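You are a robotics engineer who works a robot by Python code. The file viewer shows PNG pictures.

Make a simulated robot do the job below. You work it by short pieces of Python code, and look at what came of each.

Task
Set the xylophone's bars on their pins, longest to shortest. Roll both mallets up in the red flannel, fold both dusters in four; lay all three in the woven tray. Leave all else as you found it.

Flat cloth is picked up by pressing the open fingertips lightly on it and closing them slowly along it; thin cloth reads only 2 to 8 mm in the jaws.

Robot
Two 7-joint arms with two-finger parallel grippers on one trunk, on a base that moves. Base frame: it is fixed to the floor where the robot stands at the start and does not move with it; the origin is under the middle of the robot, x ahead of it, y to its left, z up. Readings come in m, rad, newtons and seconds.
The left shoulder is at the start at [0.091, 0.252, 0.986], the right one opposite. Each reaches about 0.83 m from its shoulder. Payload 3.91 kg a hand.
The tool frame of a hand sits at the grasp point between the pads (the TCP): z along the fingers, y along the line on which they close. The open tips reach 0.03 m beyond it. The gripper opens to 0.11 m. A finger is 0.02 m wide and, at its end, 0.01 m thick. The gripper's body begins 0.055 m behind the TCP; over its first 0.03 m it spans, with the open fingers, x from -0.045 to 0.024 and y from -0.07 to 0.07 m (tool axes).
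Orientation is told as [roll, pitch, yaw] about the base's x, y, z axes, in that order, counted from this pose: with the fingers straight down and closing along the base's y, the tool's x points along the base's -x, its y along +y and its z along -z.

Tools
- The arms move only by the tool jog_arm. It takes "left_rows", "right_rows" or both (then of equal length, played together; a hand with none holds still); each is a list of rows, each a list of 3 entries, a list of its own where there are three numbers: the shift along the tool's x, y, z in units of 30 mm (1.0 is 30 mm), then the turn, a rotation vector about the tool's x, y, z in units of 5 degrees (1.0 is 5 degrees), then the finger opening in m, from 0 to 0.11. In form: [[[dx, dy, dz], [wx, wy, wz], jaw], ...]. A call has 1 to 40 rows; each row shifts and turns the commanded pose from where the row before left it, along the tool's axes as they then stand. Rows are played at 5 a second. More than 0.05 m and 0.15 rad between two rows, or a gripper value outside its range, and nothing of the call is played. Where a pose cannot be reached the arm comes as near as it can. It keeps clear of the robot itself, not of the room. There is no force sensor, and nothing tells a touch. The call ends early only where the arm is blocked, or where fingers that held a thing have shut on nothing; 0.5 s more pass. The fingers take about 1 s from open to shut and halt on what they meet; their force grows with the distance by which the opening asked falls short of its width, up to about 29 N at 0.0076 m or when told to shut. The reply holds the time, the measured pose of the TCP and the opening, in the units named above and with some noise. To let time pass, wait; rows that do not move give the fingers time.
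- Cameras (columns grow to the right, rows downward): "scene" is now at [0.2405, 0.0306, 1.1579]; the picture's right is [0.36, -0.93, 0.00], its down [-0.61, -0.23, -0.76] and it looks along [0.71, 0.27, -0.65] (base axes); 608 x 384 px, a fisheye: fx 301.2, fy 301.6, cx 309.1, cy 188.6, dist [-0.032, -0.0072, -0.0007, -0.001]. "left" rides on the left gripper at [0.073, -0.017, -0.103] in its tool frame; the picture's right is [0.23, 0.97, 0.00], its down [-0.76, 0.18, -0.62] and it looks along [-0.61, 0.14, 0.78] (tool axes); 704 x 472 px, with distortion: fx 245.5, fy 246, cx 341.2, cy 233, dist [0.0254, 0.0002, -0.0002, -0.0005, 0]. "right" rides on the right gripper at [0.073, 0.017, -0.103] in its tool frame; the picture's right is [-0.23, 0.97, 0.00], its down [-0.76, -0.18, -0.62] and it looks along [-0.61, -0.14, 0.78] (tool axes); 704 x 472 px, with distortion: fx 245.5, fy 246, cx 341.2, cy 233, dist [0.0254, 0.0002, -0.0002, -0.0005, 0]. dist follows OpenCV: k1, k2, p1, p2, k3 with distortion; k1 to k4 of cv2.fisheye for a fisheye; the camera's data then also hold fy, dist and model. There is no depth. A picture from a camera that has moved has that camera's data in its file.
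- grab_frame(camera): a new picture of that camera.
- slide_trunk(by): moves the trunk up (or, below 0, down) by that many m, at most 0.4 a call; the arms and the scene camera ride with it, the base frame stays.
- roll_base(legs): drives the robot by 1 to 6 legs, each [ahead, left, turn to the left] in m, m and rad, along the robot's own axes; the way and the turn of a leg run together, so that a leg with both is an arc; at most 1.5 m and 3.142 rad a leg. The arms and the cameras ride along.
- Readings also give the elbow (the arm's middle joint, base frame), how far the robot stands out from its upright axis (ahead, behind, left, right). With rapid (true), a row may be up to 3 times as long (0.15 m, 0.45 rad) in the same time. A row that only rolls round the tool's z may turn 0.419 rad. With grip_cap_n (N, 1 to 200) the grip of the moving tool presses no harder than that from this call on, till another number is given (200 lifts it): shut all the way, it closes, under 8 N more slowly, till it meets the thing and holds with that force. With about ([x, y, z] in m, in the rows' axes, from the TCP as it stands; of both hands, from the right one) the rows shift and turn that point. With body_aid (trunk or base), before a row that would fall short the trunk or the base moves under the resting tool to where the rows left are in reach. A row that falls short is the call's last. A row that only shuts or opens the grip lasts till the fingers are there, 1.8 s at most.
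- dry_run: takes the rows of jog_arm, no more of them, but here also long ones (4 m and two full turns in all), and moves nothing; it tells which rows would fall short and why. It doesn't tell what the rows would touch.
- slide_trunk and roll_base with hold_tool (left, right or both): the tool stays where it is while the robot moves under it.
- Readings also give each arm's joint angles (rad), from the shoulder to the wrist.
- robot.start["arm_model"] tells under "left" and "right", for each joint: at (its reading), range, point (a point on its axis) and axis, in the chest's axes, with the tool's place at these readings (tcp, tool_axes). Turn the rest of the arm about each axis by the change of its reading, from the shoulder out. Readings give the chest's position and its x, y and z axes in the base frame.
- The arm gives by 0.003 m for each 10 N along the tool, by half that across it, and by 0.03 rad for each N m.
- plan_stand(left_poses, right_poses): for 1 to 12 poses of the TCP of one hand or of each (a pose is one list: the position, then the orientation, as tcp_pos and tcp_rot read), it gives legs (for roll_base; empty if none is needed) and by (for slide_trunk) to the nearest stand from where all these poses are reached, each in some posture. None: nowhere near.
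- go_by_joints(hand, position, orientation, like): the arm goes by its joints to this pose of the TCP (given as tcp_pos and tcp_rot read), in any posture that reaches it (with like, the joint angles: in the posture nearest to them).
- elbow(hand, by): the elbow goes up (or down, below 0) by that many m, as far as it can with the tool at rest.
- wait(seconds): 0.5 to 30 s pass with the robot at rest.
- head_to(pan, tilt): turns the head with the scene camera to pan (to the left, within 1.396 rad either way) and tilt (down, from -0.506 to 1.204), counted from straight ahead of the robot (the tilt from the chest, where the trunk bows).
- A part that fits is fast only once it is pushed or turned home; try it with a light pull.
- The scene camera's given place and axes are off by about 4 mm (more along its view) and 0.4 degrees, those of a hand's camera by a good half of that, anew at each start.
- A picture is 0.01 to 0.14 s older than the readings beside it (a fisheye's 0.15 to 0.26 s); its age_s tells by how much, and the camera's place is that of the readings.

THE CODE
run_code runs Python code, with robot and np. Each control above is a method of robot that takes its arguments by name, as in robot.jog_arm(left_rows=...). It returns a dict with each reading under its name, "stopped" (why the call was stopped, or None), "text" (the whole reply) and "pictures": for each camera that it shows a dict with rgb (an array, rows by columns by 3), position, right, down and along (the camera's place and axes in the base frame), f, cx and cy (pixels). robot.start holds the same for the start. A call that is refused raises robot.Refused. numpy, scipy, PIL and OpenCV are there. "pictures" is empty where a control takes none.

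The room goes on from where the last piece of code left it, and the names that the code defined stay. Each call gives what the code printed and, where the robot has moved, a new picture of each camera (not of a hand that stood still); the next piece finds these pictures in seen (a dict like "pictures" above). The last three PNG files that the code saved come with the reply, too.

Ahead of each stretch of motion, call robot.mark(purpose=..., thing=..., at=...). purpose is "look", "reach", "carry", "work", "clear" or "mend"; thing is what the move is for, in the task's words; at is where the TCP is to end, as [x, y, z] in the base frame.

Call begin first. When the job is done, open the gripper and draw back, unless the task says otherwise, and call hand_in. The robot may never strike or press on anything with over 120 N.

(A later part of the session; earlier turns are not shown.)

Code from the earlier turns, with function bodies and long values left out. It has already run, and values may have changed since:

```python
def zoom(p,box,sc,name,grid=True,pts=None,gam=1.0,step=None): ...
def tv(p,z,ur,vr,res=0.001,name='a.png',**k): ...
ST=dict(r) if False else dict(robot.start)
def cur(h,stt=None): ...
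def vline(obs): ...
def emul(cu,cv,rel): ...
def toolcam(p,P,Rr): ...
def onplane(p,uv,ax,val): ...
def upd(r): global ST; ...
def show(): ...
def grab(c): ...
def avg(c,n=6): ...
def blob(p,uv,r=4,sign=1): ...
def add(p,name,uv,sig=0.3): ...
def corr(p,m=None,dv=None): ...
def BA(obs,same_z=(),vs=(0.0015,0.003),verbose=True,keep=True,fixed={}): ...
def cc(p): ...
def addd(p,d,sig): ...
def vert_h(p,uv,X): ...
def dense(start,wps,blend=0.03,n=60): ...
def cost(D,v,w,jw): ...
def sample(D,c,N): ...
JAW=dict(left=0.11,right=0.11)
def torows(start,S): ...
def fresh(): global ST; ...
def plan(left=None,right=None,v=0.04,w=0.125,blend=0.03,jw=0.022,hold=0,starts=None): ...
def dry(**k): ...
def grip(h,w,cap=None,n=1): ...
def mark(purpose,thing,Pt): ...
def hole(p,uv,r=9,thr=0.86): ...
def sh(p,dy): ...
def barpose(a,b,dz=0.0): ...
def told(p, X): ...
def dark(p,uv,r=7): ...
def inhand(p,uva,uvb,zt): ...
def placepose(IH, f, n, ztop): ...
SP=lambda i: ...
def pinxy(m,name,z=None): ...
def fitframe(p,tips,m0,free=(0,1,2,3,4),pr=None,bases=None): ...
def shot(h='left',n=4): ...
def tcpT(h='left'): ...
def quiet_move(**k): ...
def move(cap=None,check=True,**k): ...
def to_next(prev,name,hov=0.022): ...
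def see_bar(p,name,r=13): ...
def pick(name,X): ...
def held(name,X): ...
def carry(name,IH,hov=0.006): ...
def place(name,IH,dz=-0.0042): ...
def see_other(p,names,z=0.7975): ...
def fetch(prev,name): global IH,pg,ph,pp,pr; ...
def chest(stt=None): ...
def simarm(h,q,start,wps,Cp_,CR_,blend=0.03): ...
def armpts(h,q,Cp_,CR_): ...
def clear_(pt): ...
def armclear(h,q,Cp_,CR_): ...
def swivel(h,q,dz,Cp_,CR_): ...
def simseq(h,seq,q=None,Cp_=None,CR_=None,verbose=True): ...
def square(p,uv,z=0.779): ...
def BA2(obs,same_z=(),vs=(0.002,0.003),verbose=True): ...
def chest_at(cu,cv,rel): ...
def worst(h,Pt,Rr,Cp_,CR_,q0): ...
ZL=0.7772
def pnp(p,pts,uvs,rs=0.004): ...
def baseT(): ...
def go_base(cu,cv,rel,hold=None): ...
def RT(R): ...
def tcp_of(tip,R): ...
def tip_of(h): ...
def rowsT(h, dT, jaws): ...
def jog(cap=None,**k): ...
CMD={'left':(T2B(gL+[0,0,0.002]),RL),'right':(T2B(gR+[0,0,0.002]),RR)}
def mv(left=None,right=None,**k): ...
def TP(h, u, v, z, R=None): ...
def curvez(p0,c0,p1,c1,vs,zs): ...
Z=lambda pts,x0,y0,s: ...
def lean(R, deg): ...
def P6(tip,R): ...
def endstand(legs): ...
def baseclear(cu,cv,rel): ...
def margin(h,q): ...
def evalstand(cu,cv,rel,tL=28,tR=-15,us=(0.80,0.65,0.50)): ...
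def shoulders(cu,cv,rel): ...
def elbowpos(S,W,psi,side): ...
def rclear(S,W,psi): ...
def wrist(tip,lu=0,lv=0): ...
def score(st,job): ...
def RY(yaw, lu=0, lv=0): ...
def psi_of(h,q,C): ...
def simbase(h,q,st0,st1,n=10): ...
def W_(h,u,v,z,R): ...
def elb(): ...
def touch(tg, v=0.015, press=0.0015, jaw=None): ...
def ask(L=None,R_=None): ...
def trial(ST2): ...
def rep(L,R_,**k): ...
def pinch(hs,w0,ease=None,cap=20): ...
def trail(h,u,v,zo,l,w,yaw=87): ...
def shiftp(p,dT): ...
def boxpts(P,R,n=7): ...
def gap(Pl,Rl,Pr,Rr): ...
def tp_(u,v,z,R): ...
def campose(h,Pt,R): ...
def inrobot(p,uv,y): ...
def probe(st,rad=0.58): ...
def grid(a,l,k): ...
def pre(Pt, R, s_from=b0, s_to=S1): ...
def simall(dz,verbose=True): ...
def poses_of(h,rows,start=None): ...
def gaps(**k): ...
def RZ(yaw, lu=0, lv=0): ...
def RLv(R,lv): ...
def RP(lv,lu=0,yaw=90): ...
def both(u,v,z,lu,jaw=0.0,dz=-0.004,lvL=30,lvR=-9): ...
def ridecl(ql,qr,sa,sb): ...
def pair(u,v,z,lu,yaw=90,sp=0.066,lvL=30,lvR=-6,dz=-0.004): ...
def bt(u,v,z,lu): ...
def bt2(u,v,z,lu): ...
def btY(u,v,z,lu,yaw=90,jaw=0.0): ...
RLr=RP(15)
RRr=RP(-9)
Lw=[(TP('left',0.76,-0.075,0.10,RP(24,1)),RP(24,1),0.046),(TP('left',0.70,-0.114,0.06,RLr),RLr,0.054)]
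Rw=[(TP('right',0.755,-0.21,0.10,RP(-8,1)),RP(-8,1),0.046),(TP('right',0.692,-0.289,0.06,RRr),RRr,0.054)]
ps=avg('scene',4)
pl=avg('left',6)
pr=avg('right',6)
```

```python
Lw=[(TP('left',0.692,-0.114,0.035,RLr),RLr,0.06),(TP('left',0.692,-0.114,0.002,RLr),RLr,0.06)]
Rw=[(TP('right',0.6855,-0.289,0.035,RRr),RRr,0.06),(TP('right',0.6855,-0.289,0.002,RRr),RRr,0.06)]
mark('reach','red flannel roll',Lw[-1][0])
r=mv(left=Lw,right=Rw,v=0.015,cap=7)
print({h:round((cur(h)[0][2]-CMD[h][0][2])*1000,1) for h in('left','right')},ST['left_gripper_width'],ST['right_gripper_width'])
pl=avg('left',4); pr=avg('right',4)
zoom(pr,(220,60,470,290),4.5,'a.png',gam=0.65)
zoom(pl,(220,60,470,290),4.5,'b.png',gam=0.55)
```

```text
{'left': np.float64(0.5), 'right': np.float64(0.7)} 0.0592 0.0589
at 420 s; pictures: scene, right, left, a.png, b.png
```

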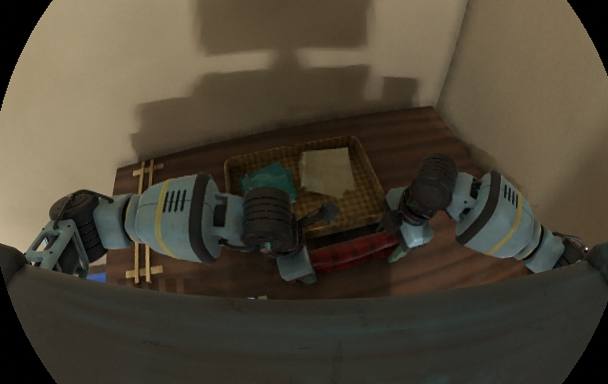

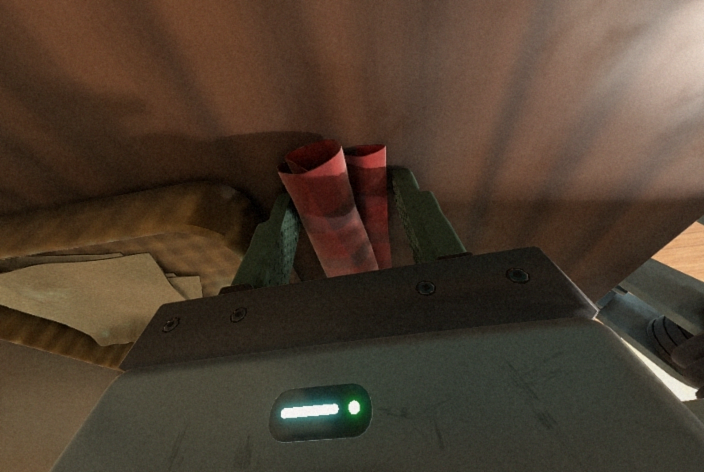

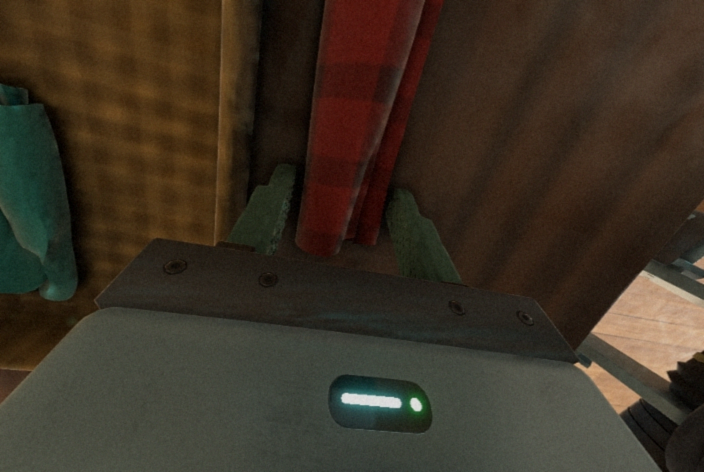

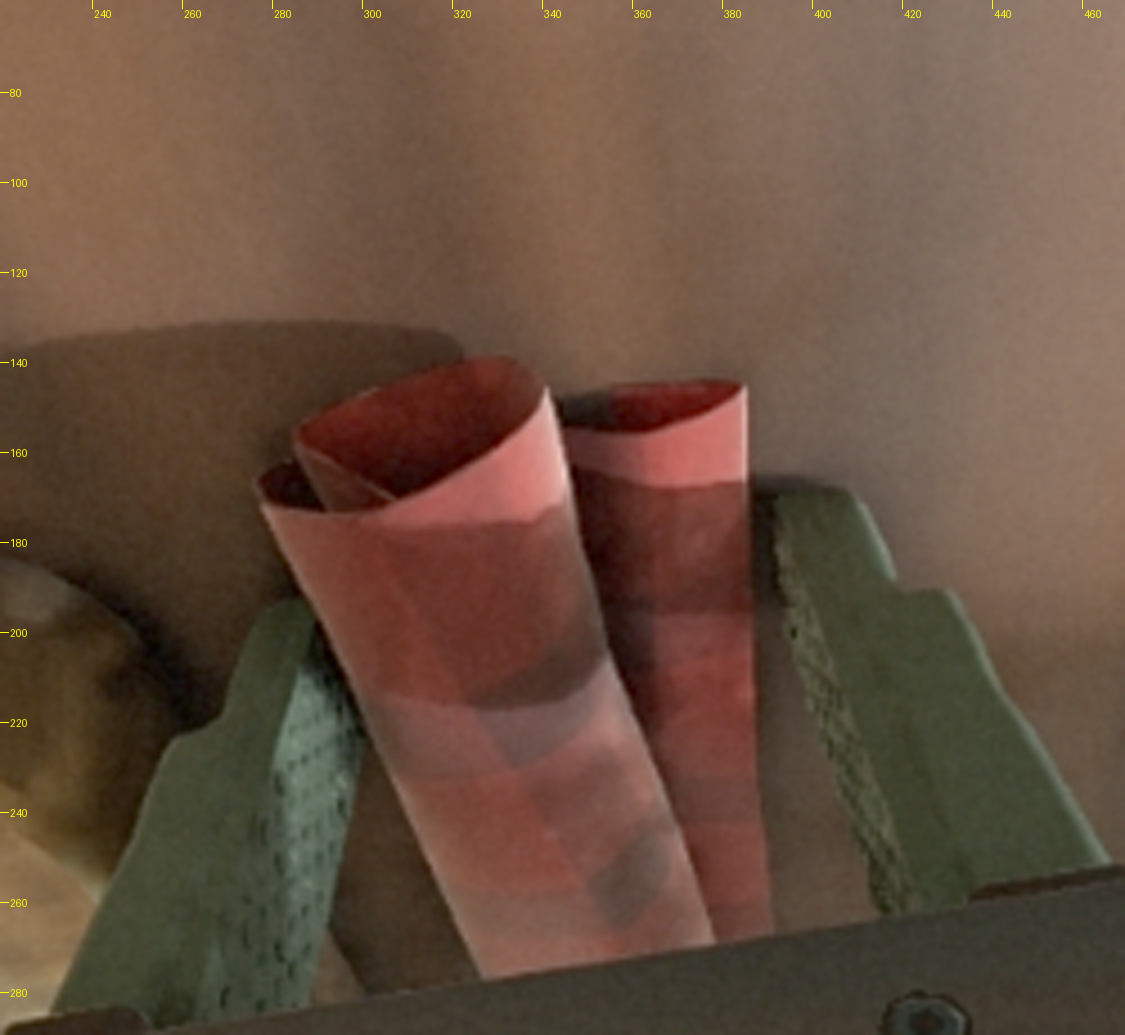

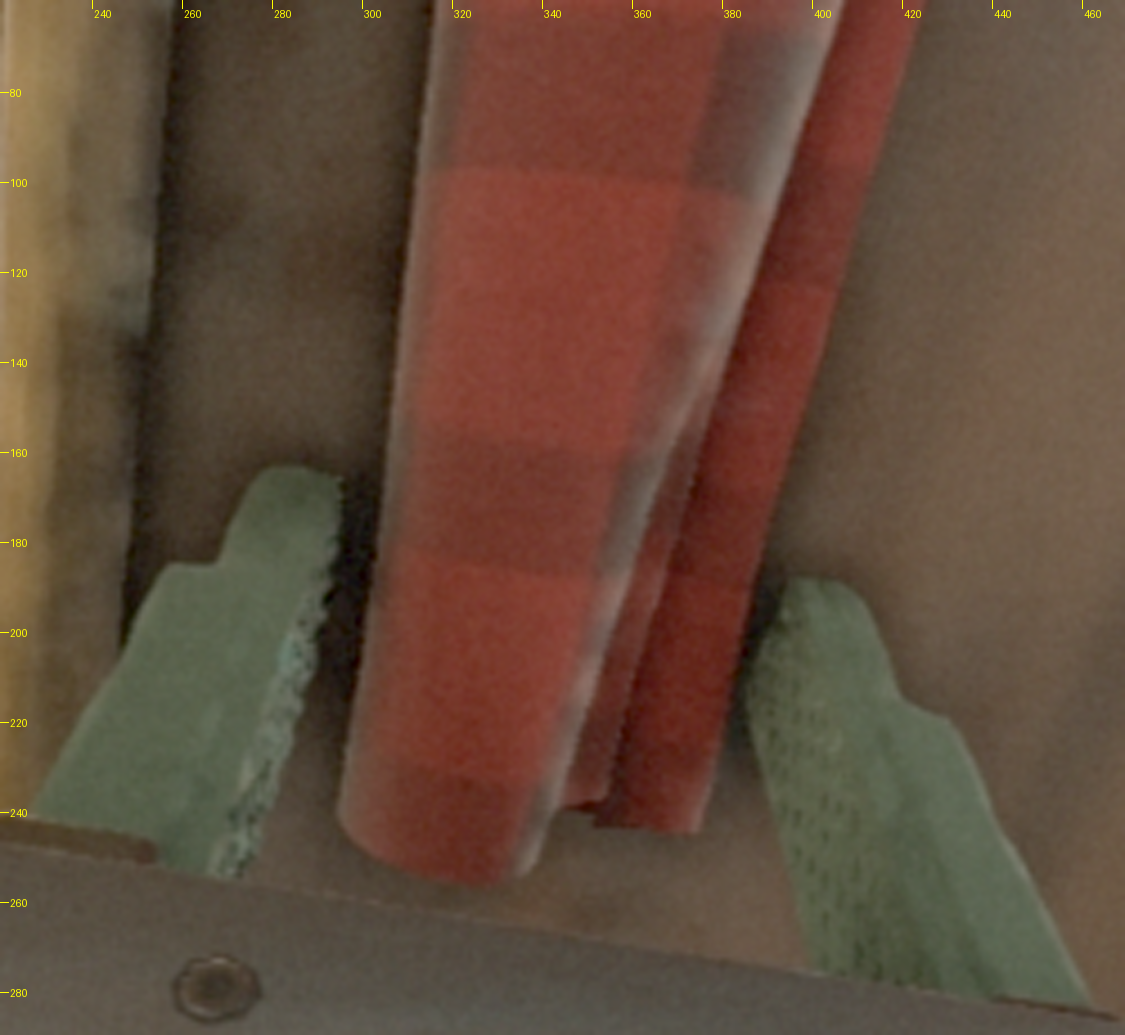

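```python
Lw=[(TP('left',0.6995,-0.114,0.002,RLr),RLr,0.034)]
Rw=[(TP('right',0.693,-0.289,0.002,RRr),RRr,0.034)]
mark('reach','red flannel roll',Lw[-1][0])
r=mv(left=Lw,right=Rw,v=0.004,jw=0.006,cap=7)
z=[[[0,0,0],[0,0,0],0.0]]*2
r=upd(robot.jog_arm(left_rows=z,right_rows=z,grip_cap_n=7)); JAW['left']=JAW['right']=0.0
print(ST['left_gripper_width'],ST['right_gripper_width'],r.get('stopped'))
pl=avg('left',4); pr=avg('right',4)
zoom(pr,(220,60,470,290),4.5,'a.png',gam=0.65)
zoom(pl,(220,60,470,290),4.5,'b.png',gam=0.55)
```

```text
0.0243 0.0237 None
at 425 s; pictures: scene, right, left, a.png, b.png
```

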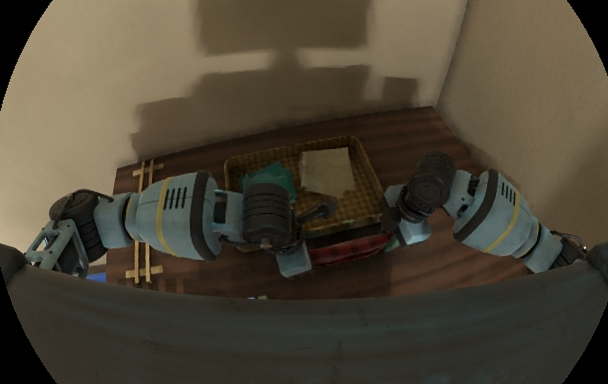

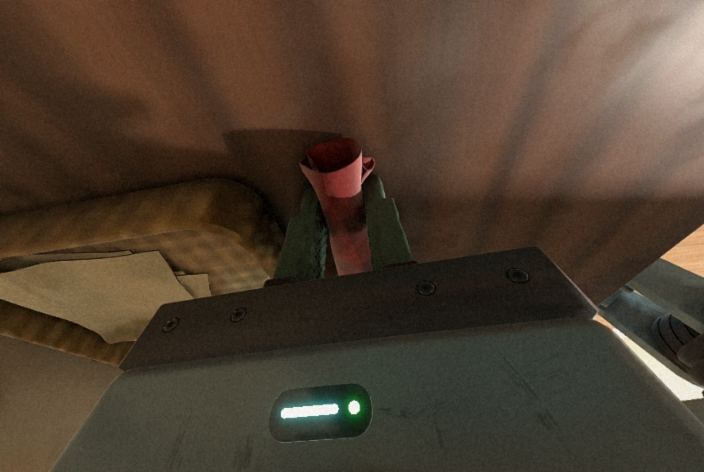

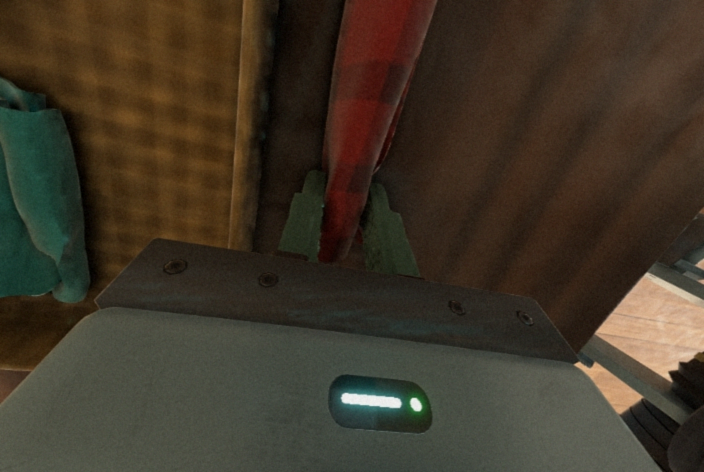

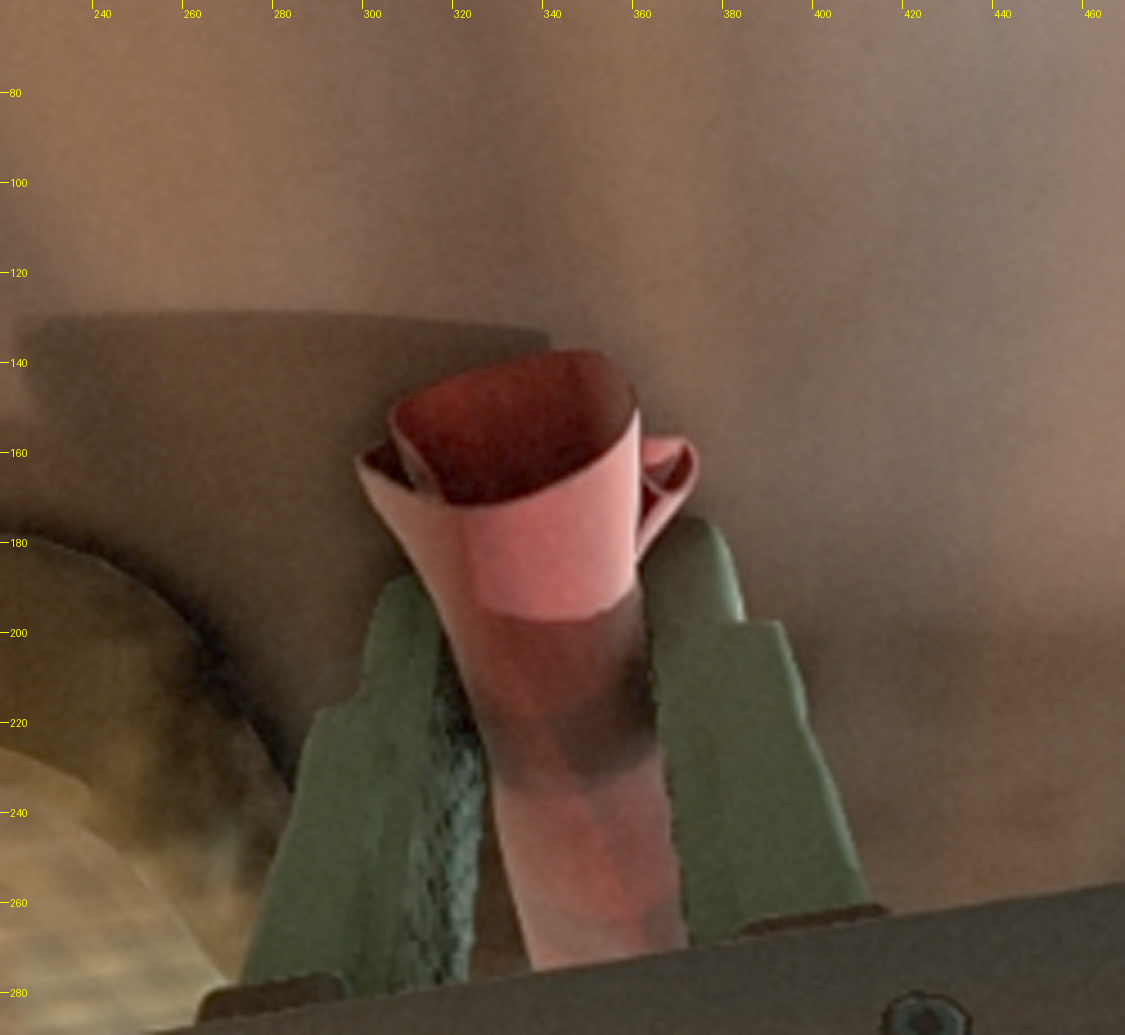

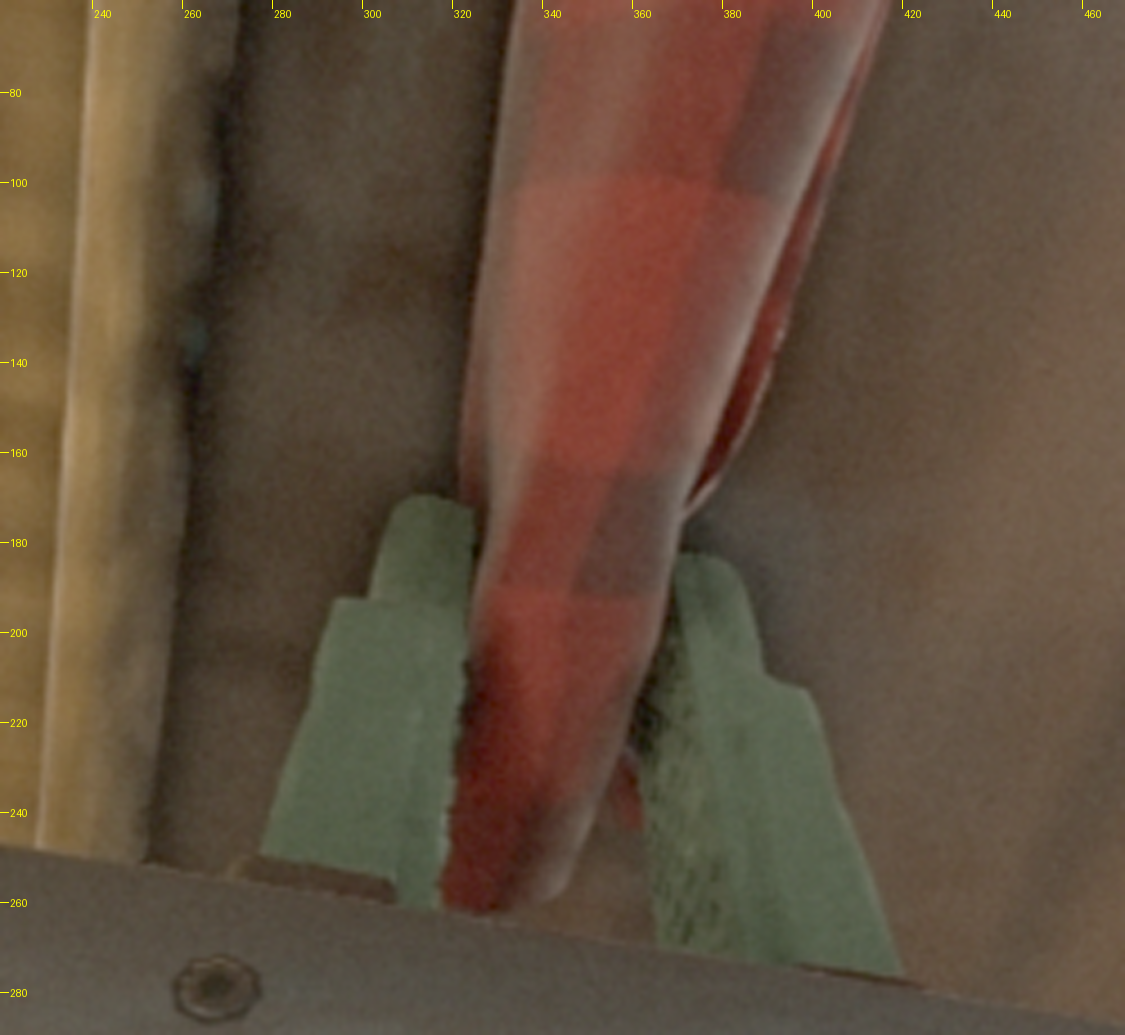

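```python
def rl(du,dv,z,jaw=0.0):
    return (TP('left',0.6995+du,-0.114+dv,z,RLr),RLr,jaw),(TP('right',0.693+du,-0.289+dv,z,RRr),RRr,jaw)
seq=[rl(0,0,0.03),rl(0.002,0.02,0.062),rl(0.012,0.048,0.078)]
mark('carry','red flannel roll',seq[-1][0][0])
r=mv(left=[s[0] for s in seq],right=[s[1] for s in seq],v=0.014)
print(ST['left_gripper_width'],ST['right_gripper_width'],r.get('stopped'))
pl=avg('left',4); pr=avg('right',4); ps=avg('scene',4)
zoom(pr,(220,60,470,290),4.5,'a.png',gam=0.65)
zoom(pl,(220,20,470,290),4,'b.png',gam=0.55)
zoom(ps,(220,150,440,300),5.5,'c.png',gam=0.6)
```

```text
0.0243 0.0237 None
at 427 s; pictures: scene, right, left, a.png, b.png, c.png
```

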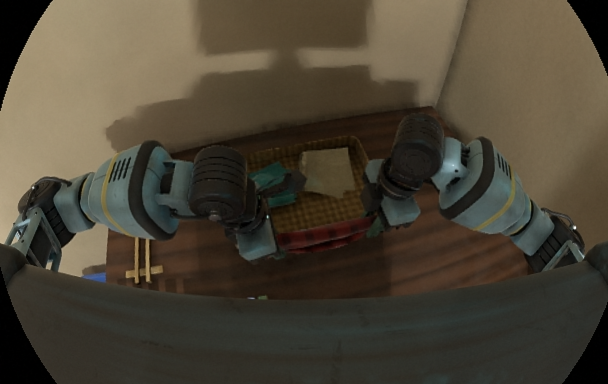

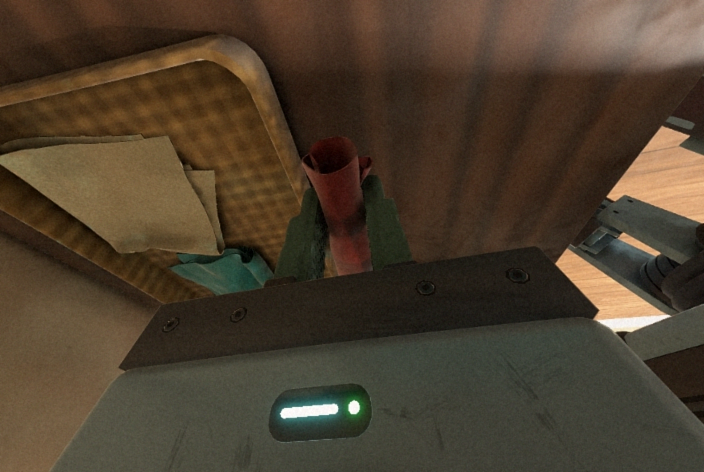

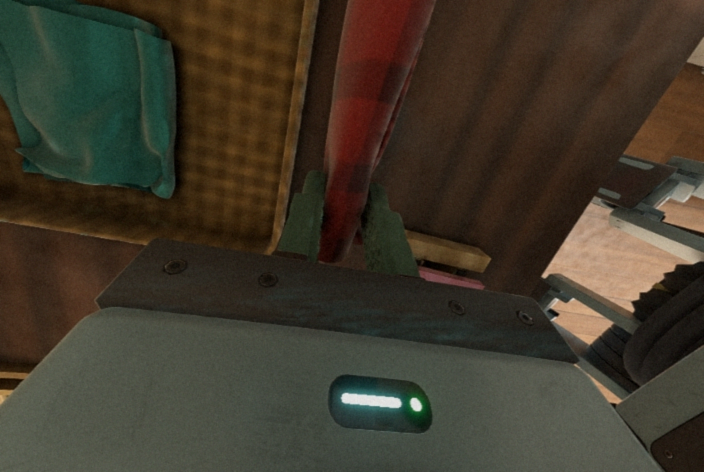

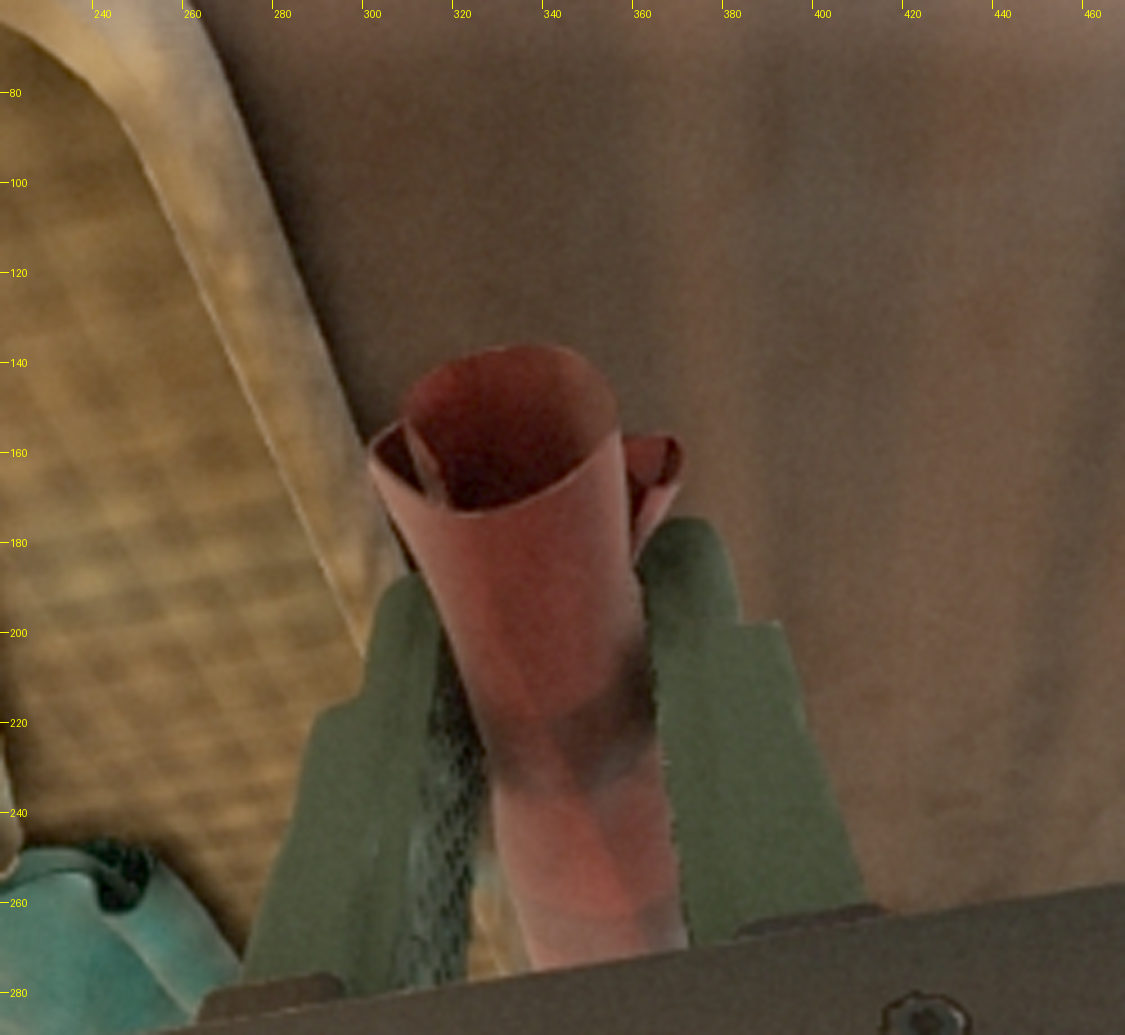

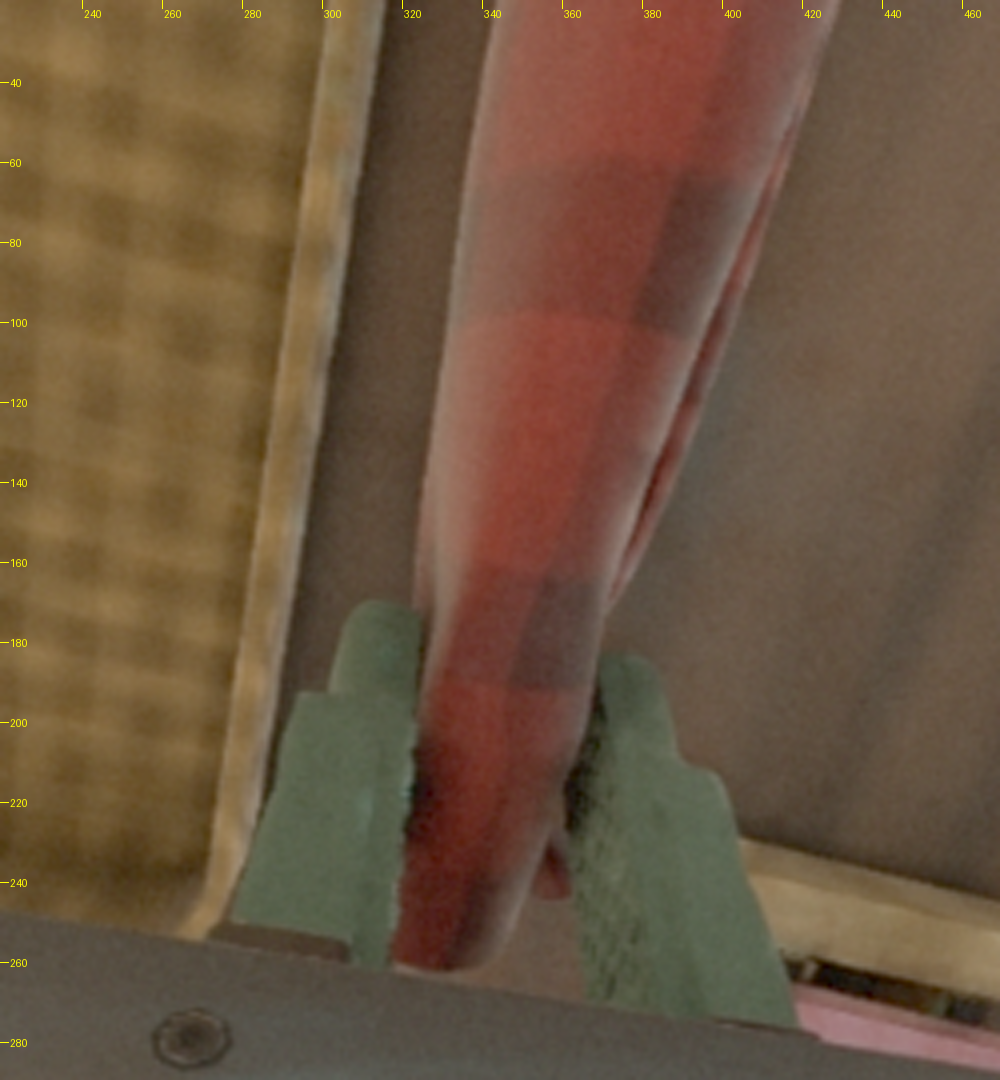

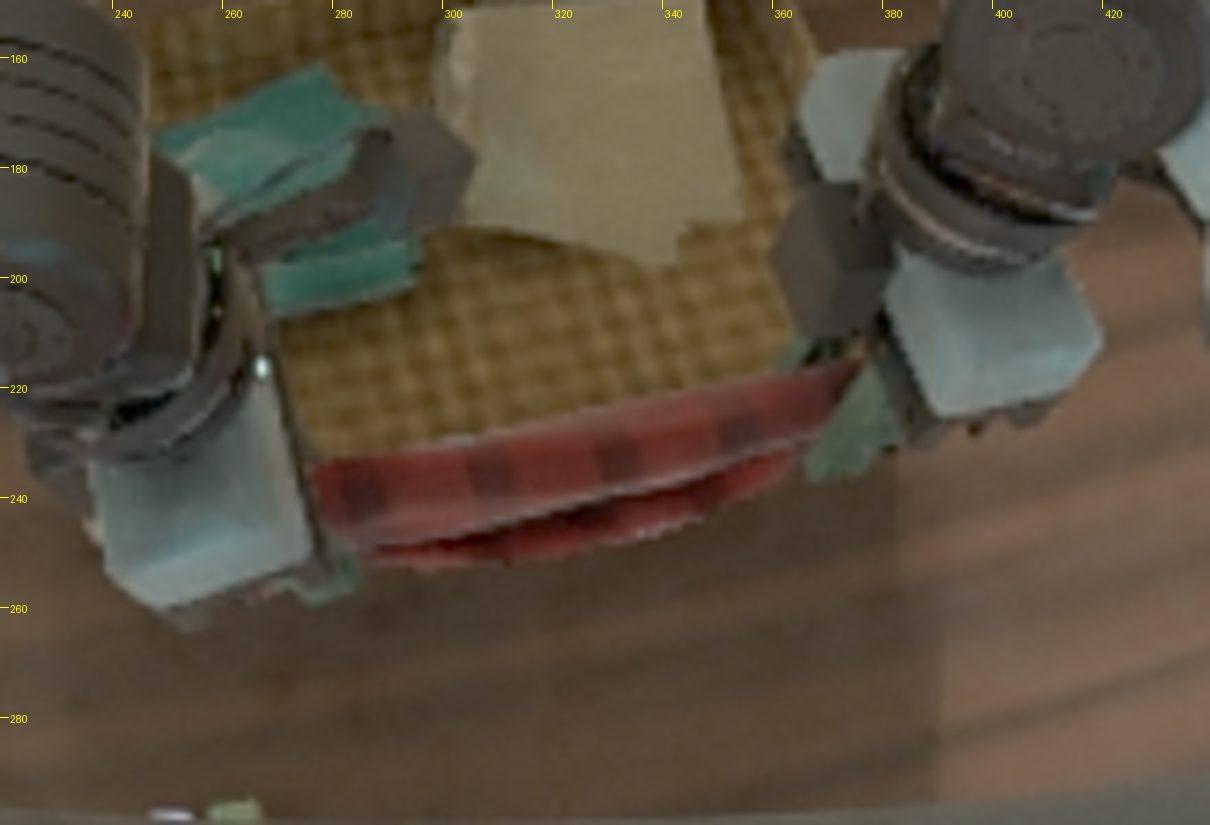

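```python
seq=[rl(0.06,0.05,0.08),rl(0.088,0.05,0.066),rl(0.0935,0.05,0.035),rl(0.0935,0.05,0.0115)]
mark('carry','red flannel roll',seq[-1][0][0])
r=mv(left=[s[0] for s in seq],right=[s[1] for s in seq],v=0.014,blend=0.02)
print(ST['left_gripper_width'],ST['right_gripper_width'],r.get('stopped'),{h:round((cur(h)[0][2]-CMD[h][0][2])*1000,1) for h in('left','right')})
pl=avg('left',4); pr=avg('right',4); ps=avg('scene',4)
zoom(pr,(160,40,530,290),3.2,'a.png',gam=0.65)
zoom(pl,(160,20,530,290),3.2,'b.png',gam=0.55)
zoom(ps,(220,150,440,300),5.5,'c.png',gam=0.6)
```

```text
0.0243 0.0237 None {'left': np.float64(0.8), 'right': np.float64(-0.1)}
at 431 s; pictures: scene, right, left, a.png, b.png, c.png
```

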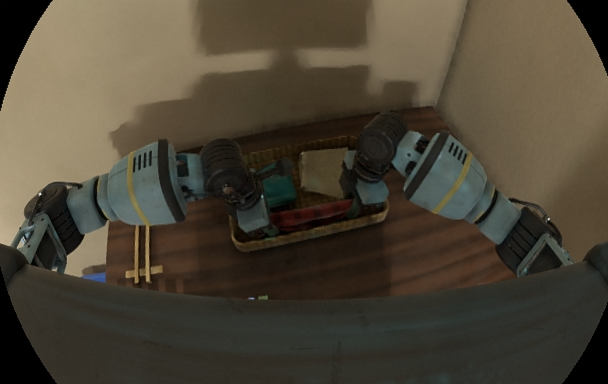

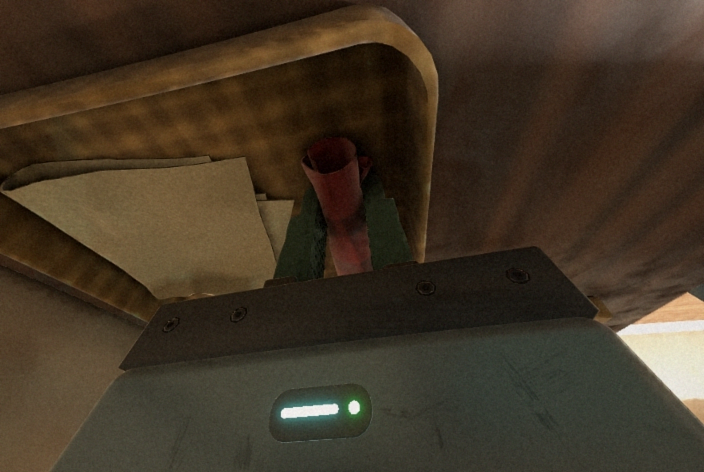

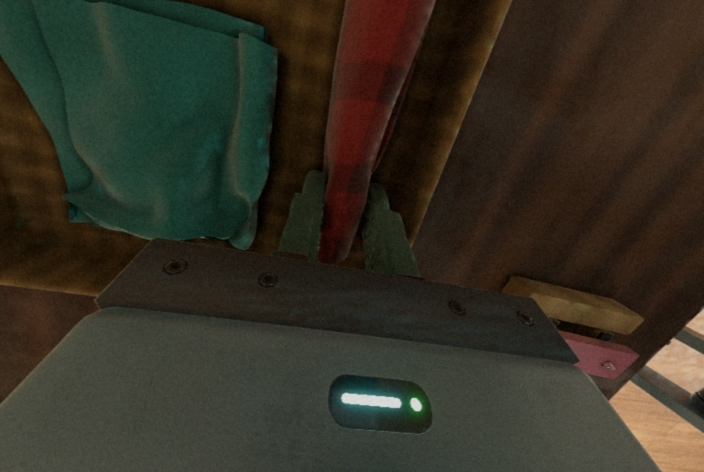

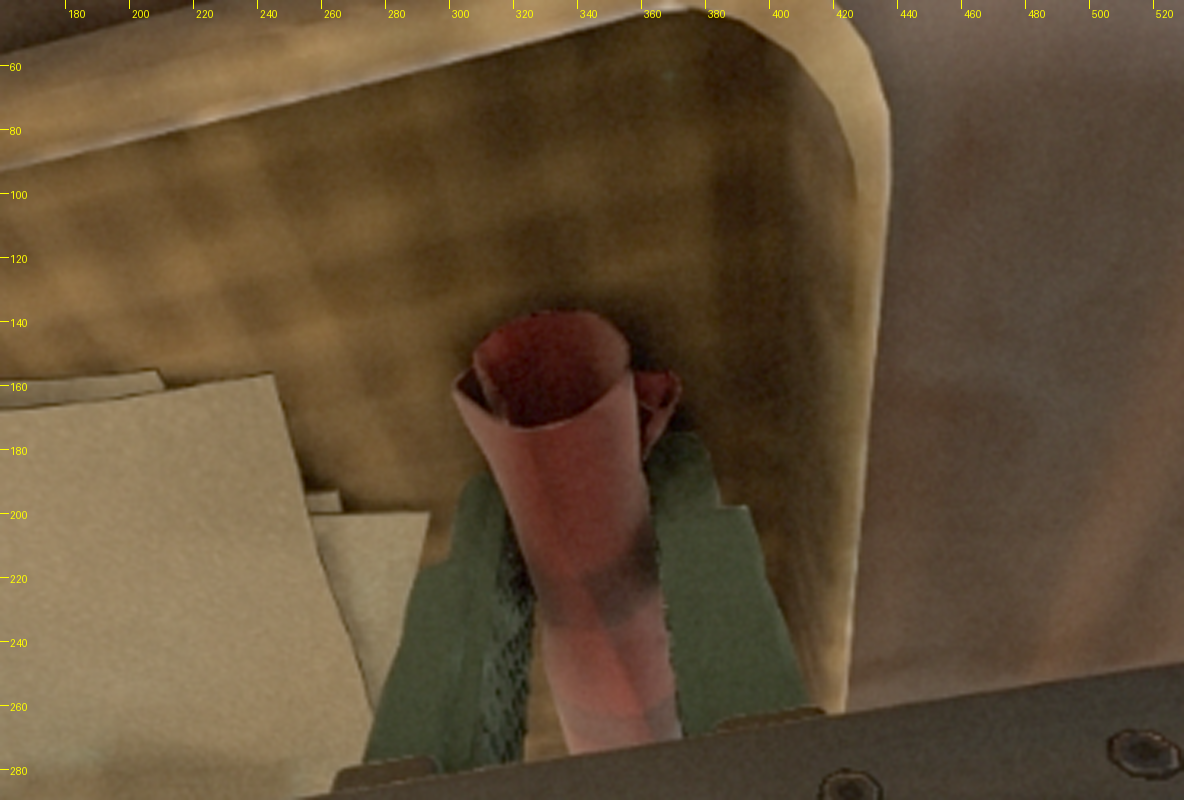

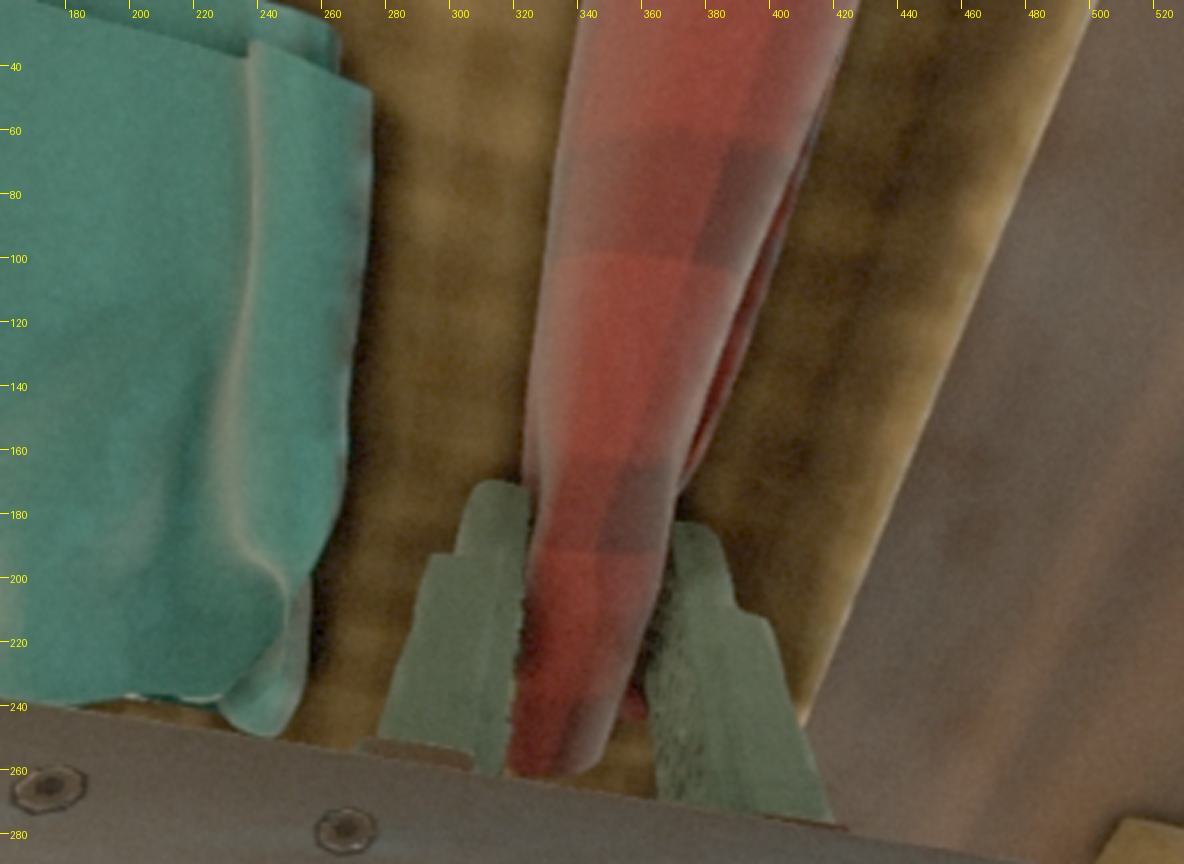

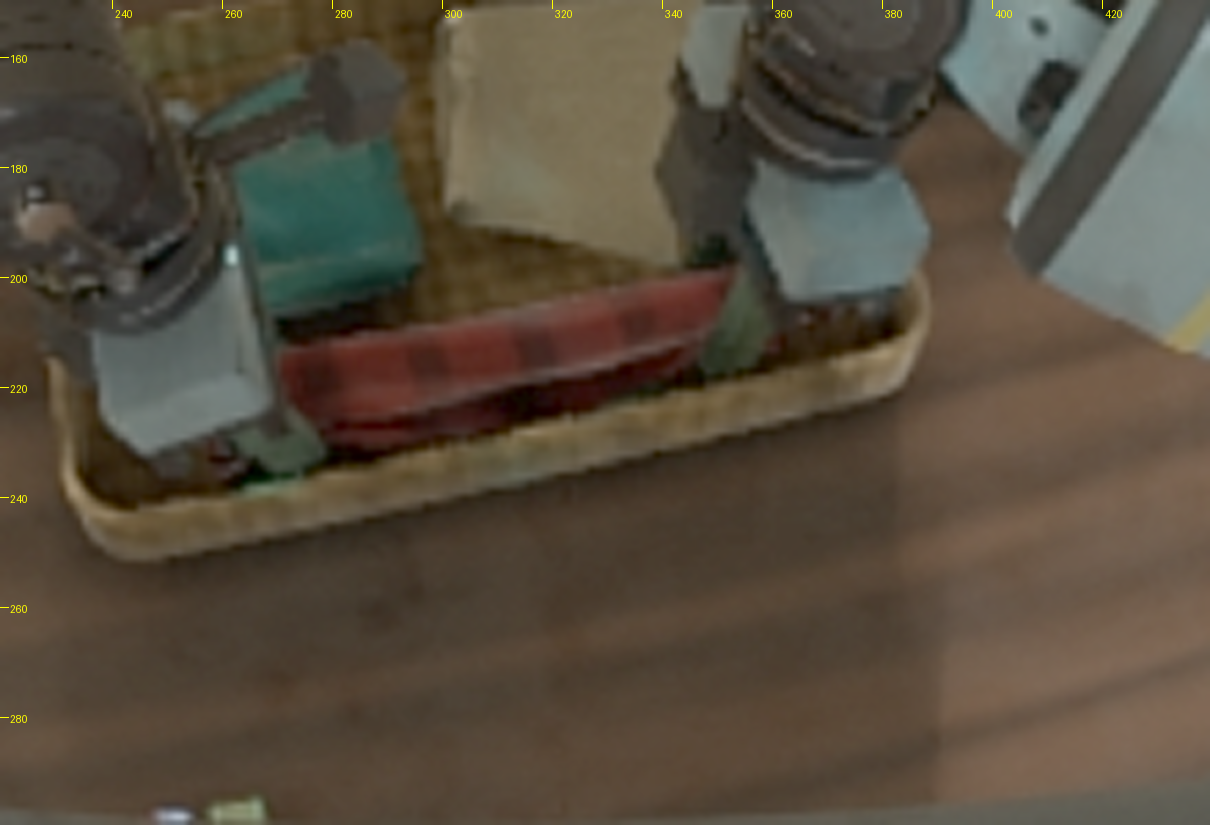

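```python
s=rl(0.0935,0.05,0.009)
r=mv(left=[s[0]],right=[s[1]],v=0.004)
print({h:round((cur(h)[0][2]-CMD[h][0][2])*1000,1) for h in('left','right')})
seq=[rl(0.0935,0.05,0.009,0.04),rl(0.0935,0.05,0.055,0.042),rl(0.085,0.05,0.10,0.046)]
mark('clear','red flannel roll',seq[-1][0][0])
r=mv(left=[(seq[0][0][0],RLr,0.04)],right=[(seq[0][1][0],RRr,0.04)],jw=0.03)
print(ST['left_gripper_width'],ST['right_gripper_width'])
if min(ST['left_gripper_width'],ST['right_gripper_width'])>0.035:
    r=mv(left=[s[0] for s in seq[1:]],right=[s[1] for s in seq[1:]],v=0.016)
pl=avg('left',4); pr=avg('right',4); ps=avg('scene',4)
zoom(pr,(160,20,530,290),3.2,'a.png',gam=0.65)
zoom(pl,(160,20,530,290),3.2,'b.png',gam=0.55)
zoom(ps,(210,130,410,270),6,'c.png',gam=0.6)
```

```text
{'left': np.float64(0.7), 'right': np.float64(0.8)}
0.0403 0.0397
at 439 s; pictures: scene, right, left, a.png, b.png, c.png
```

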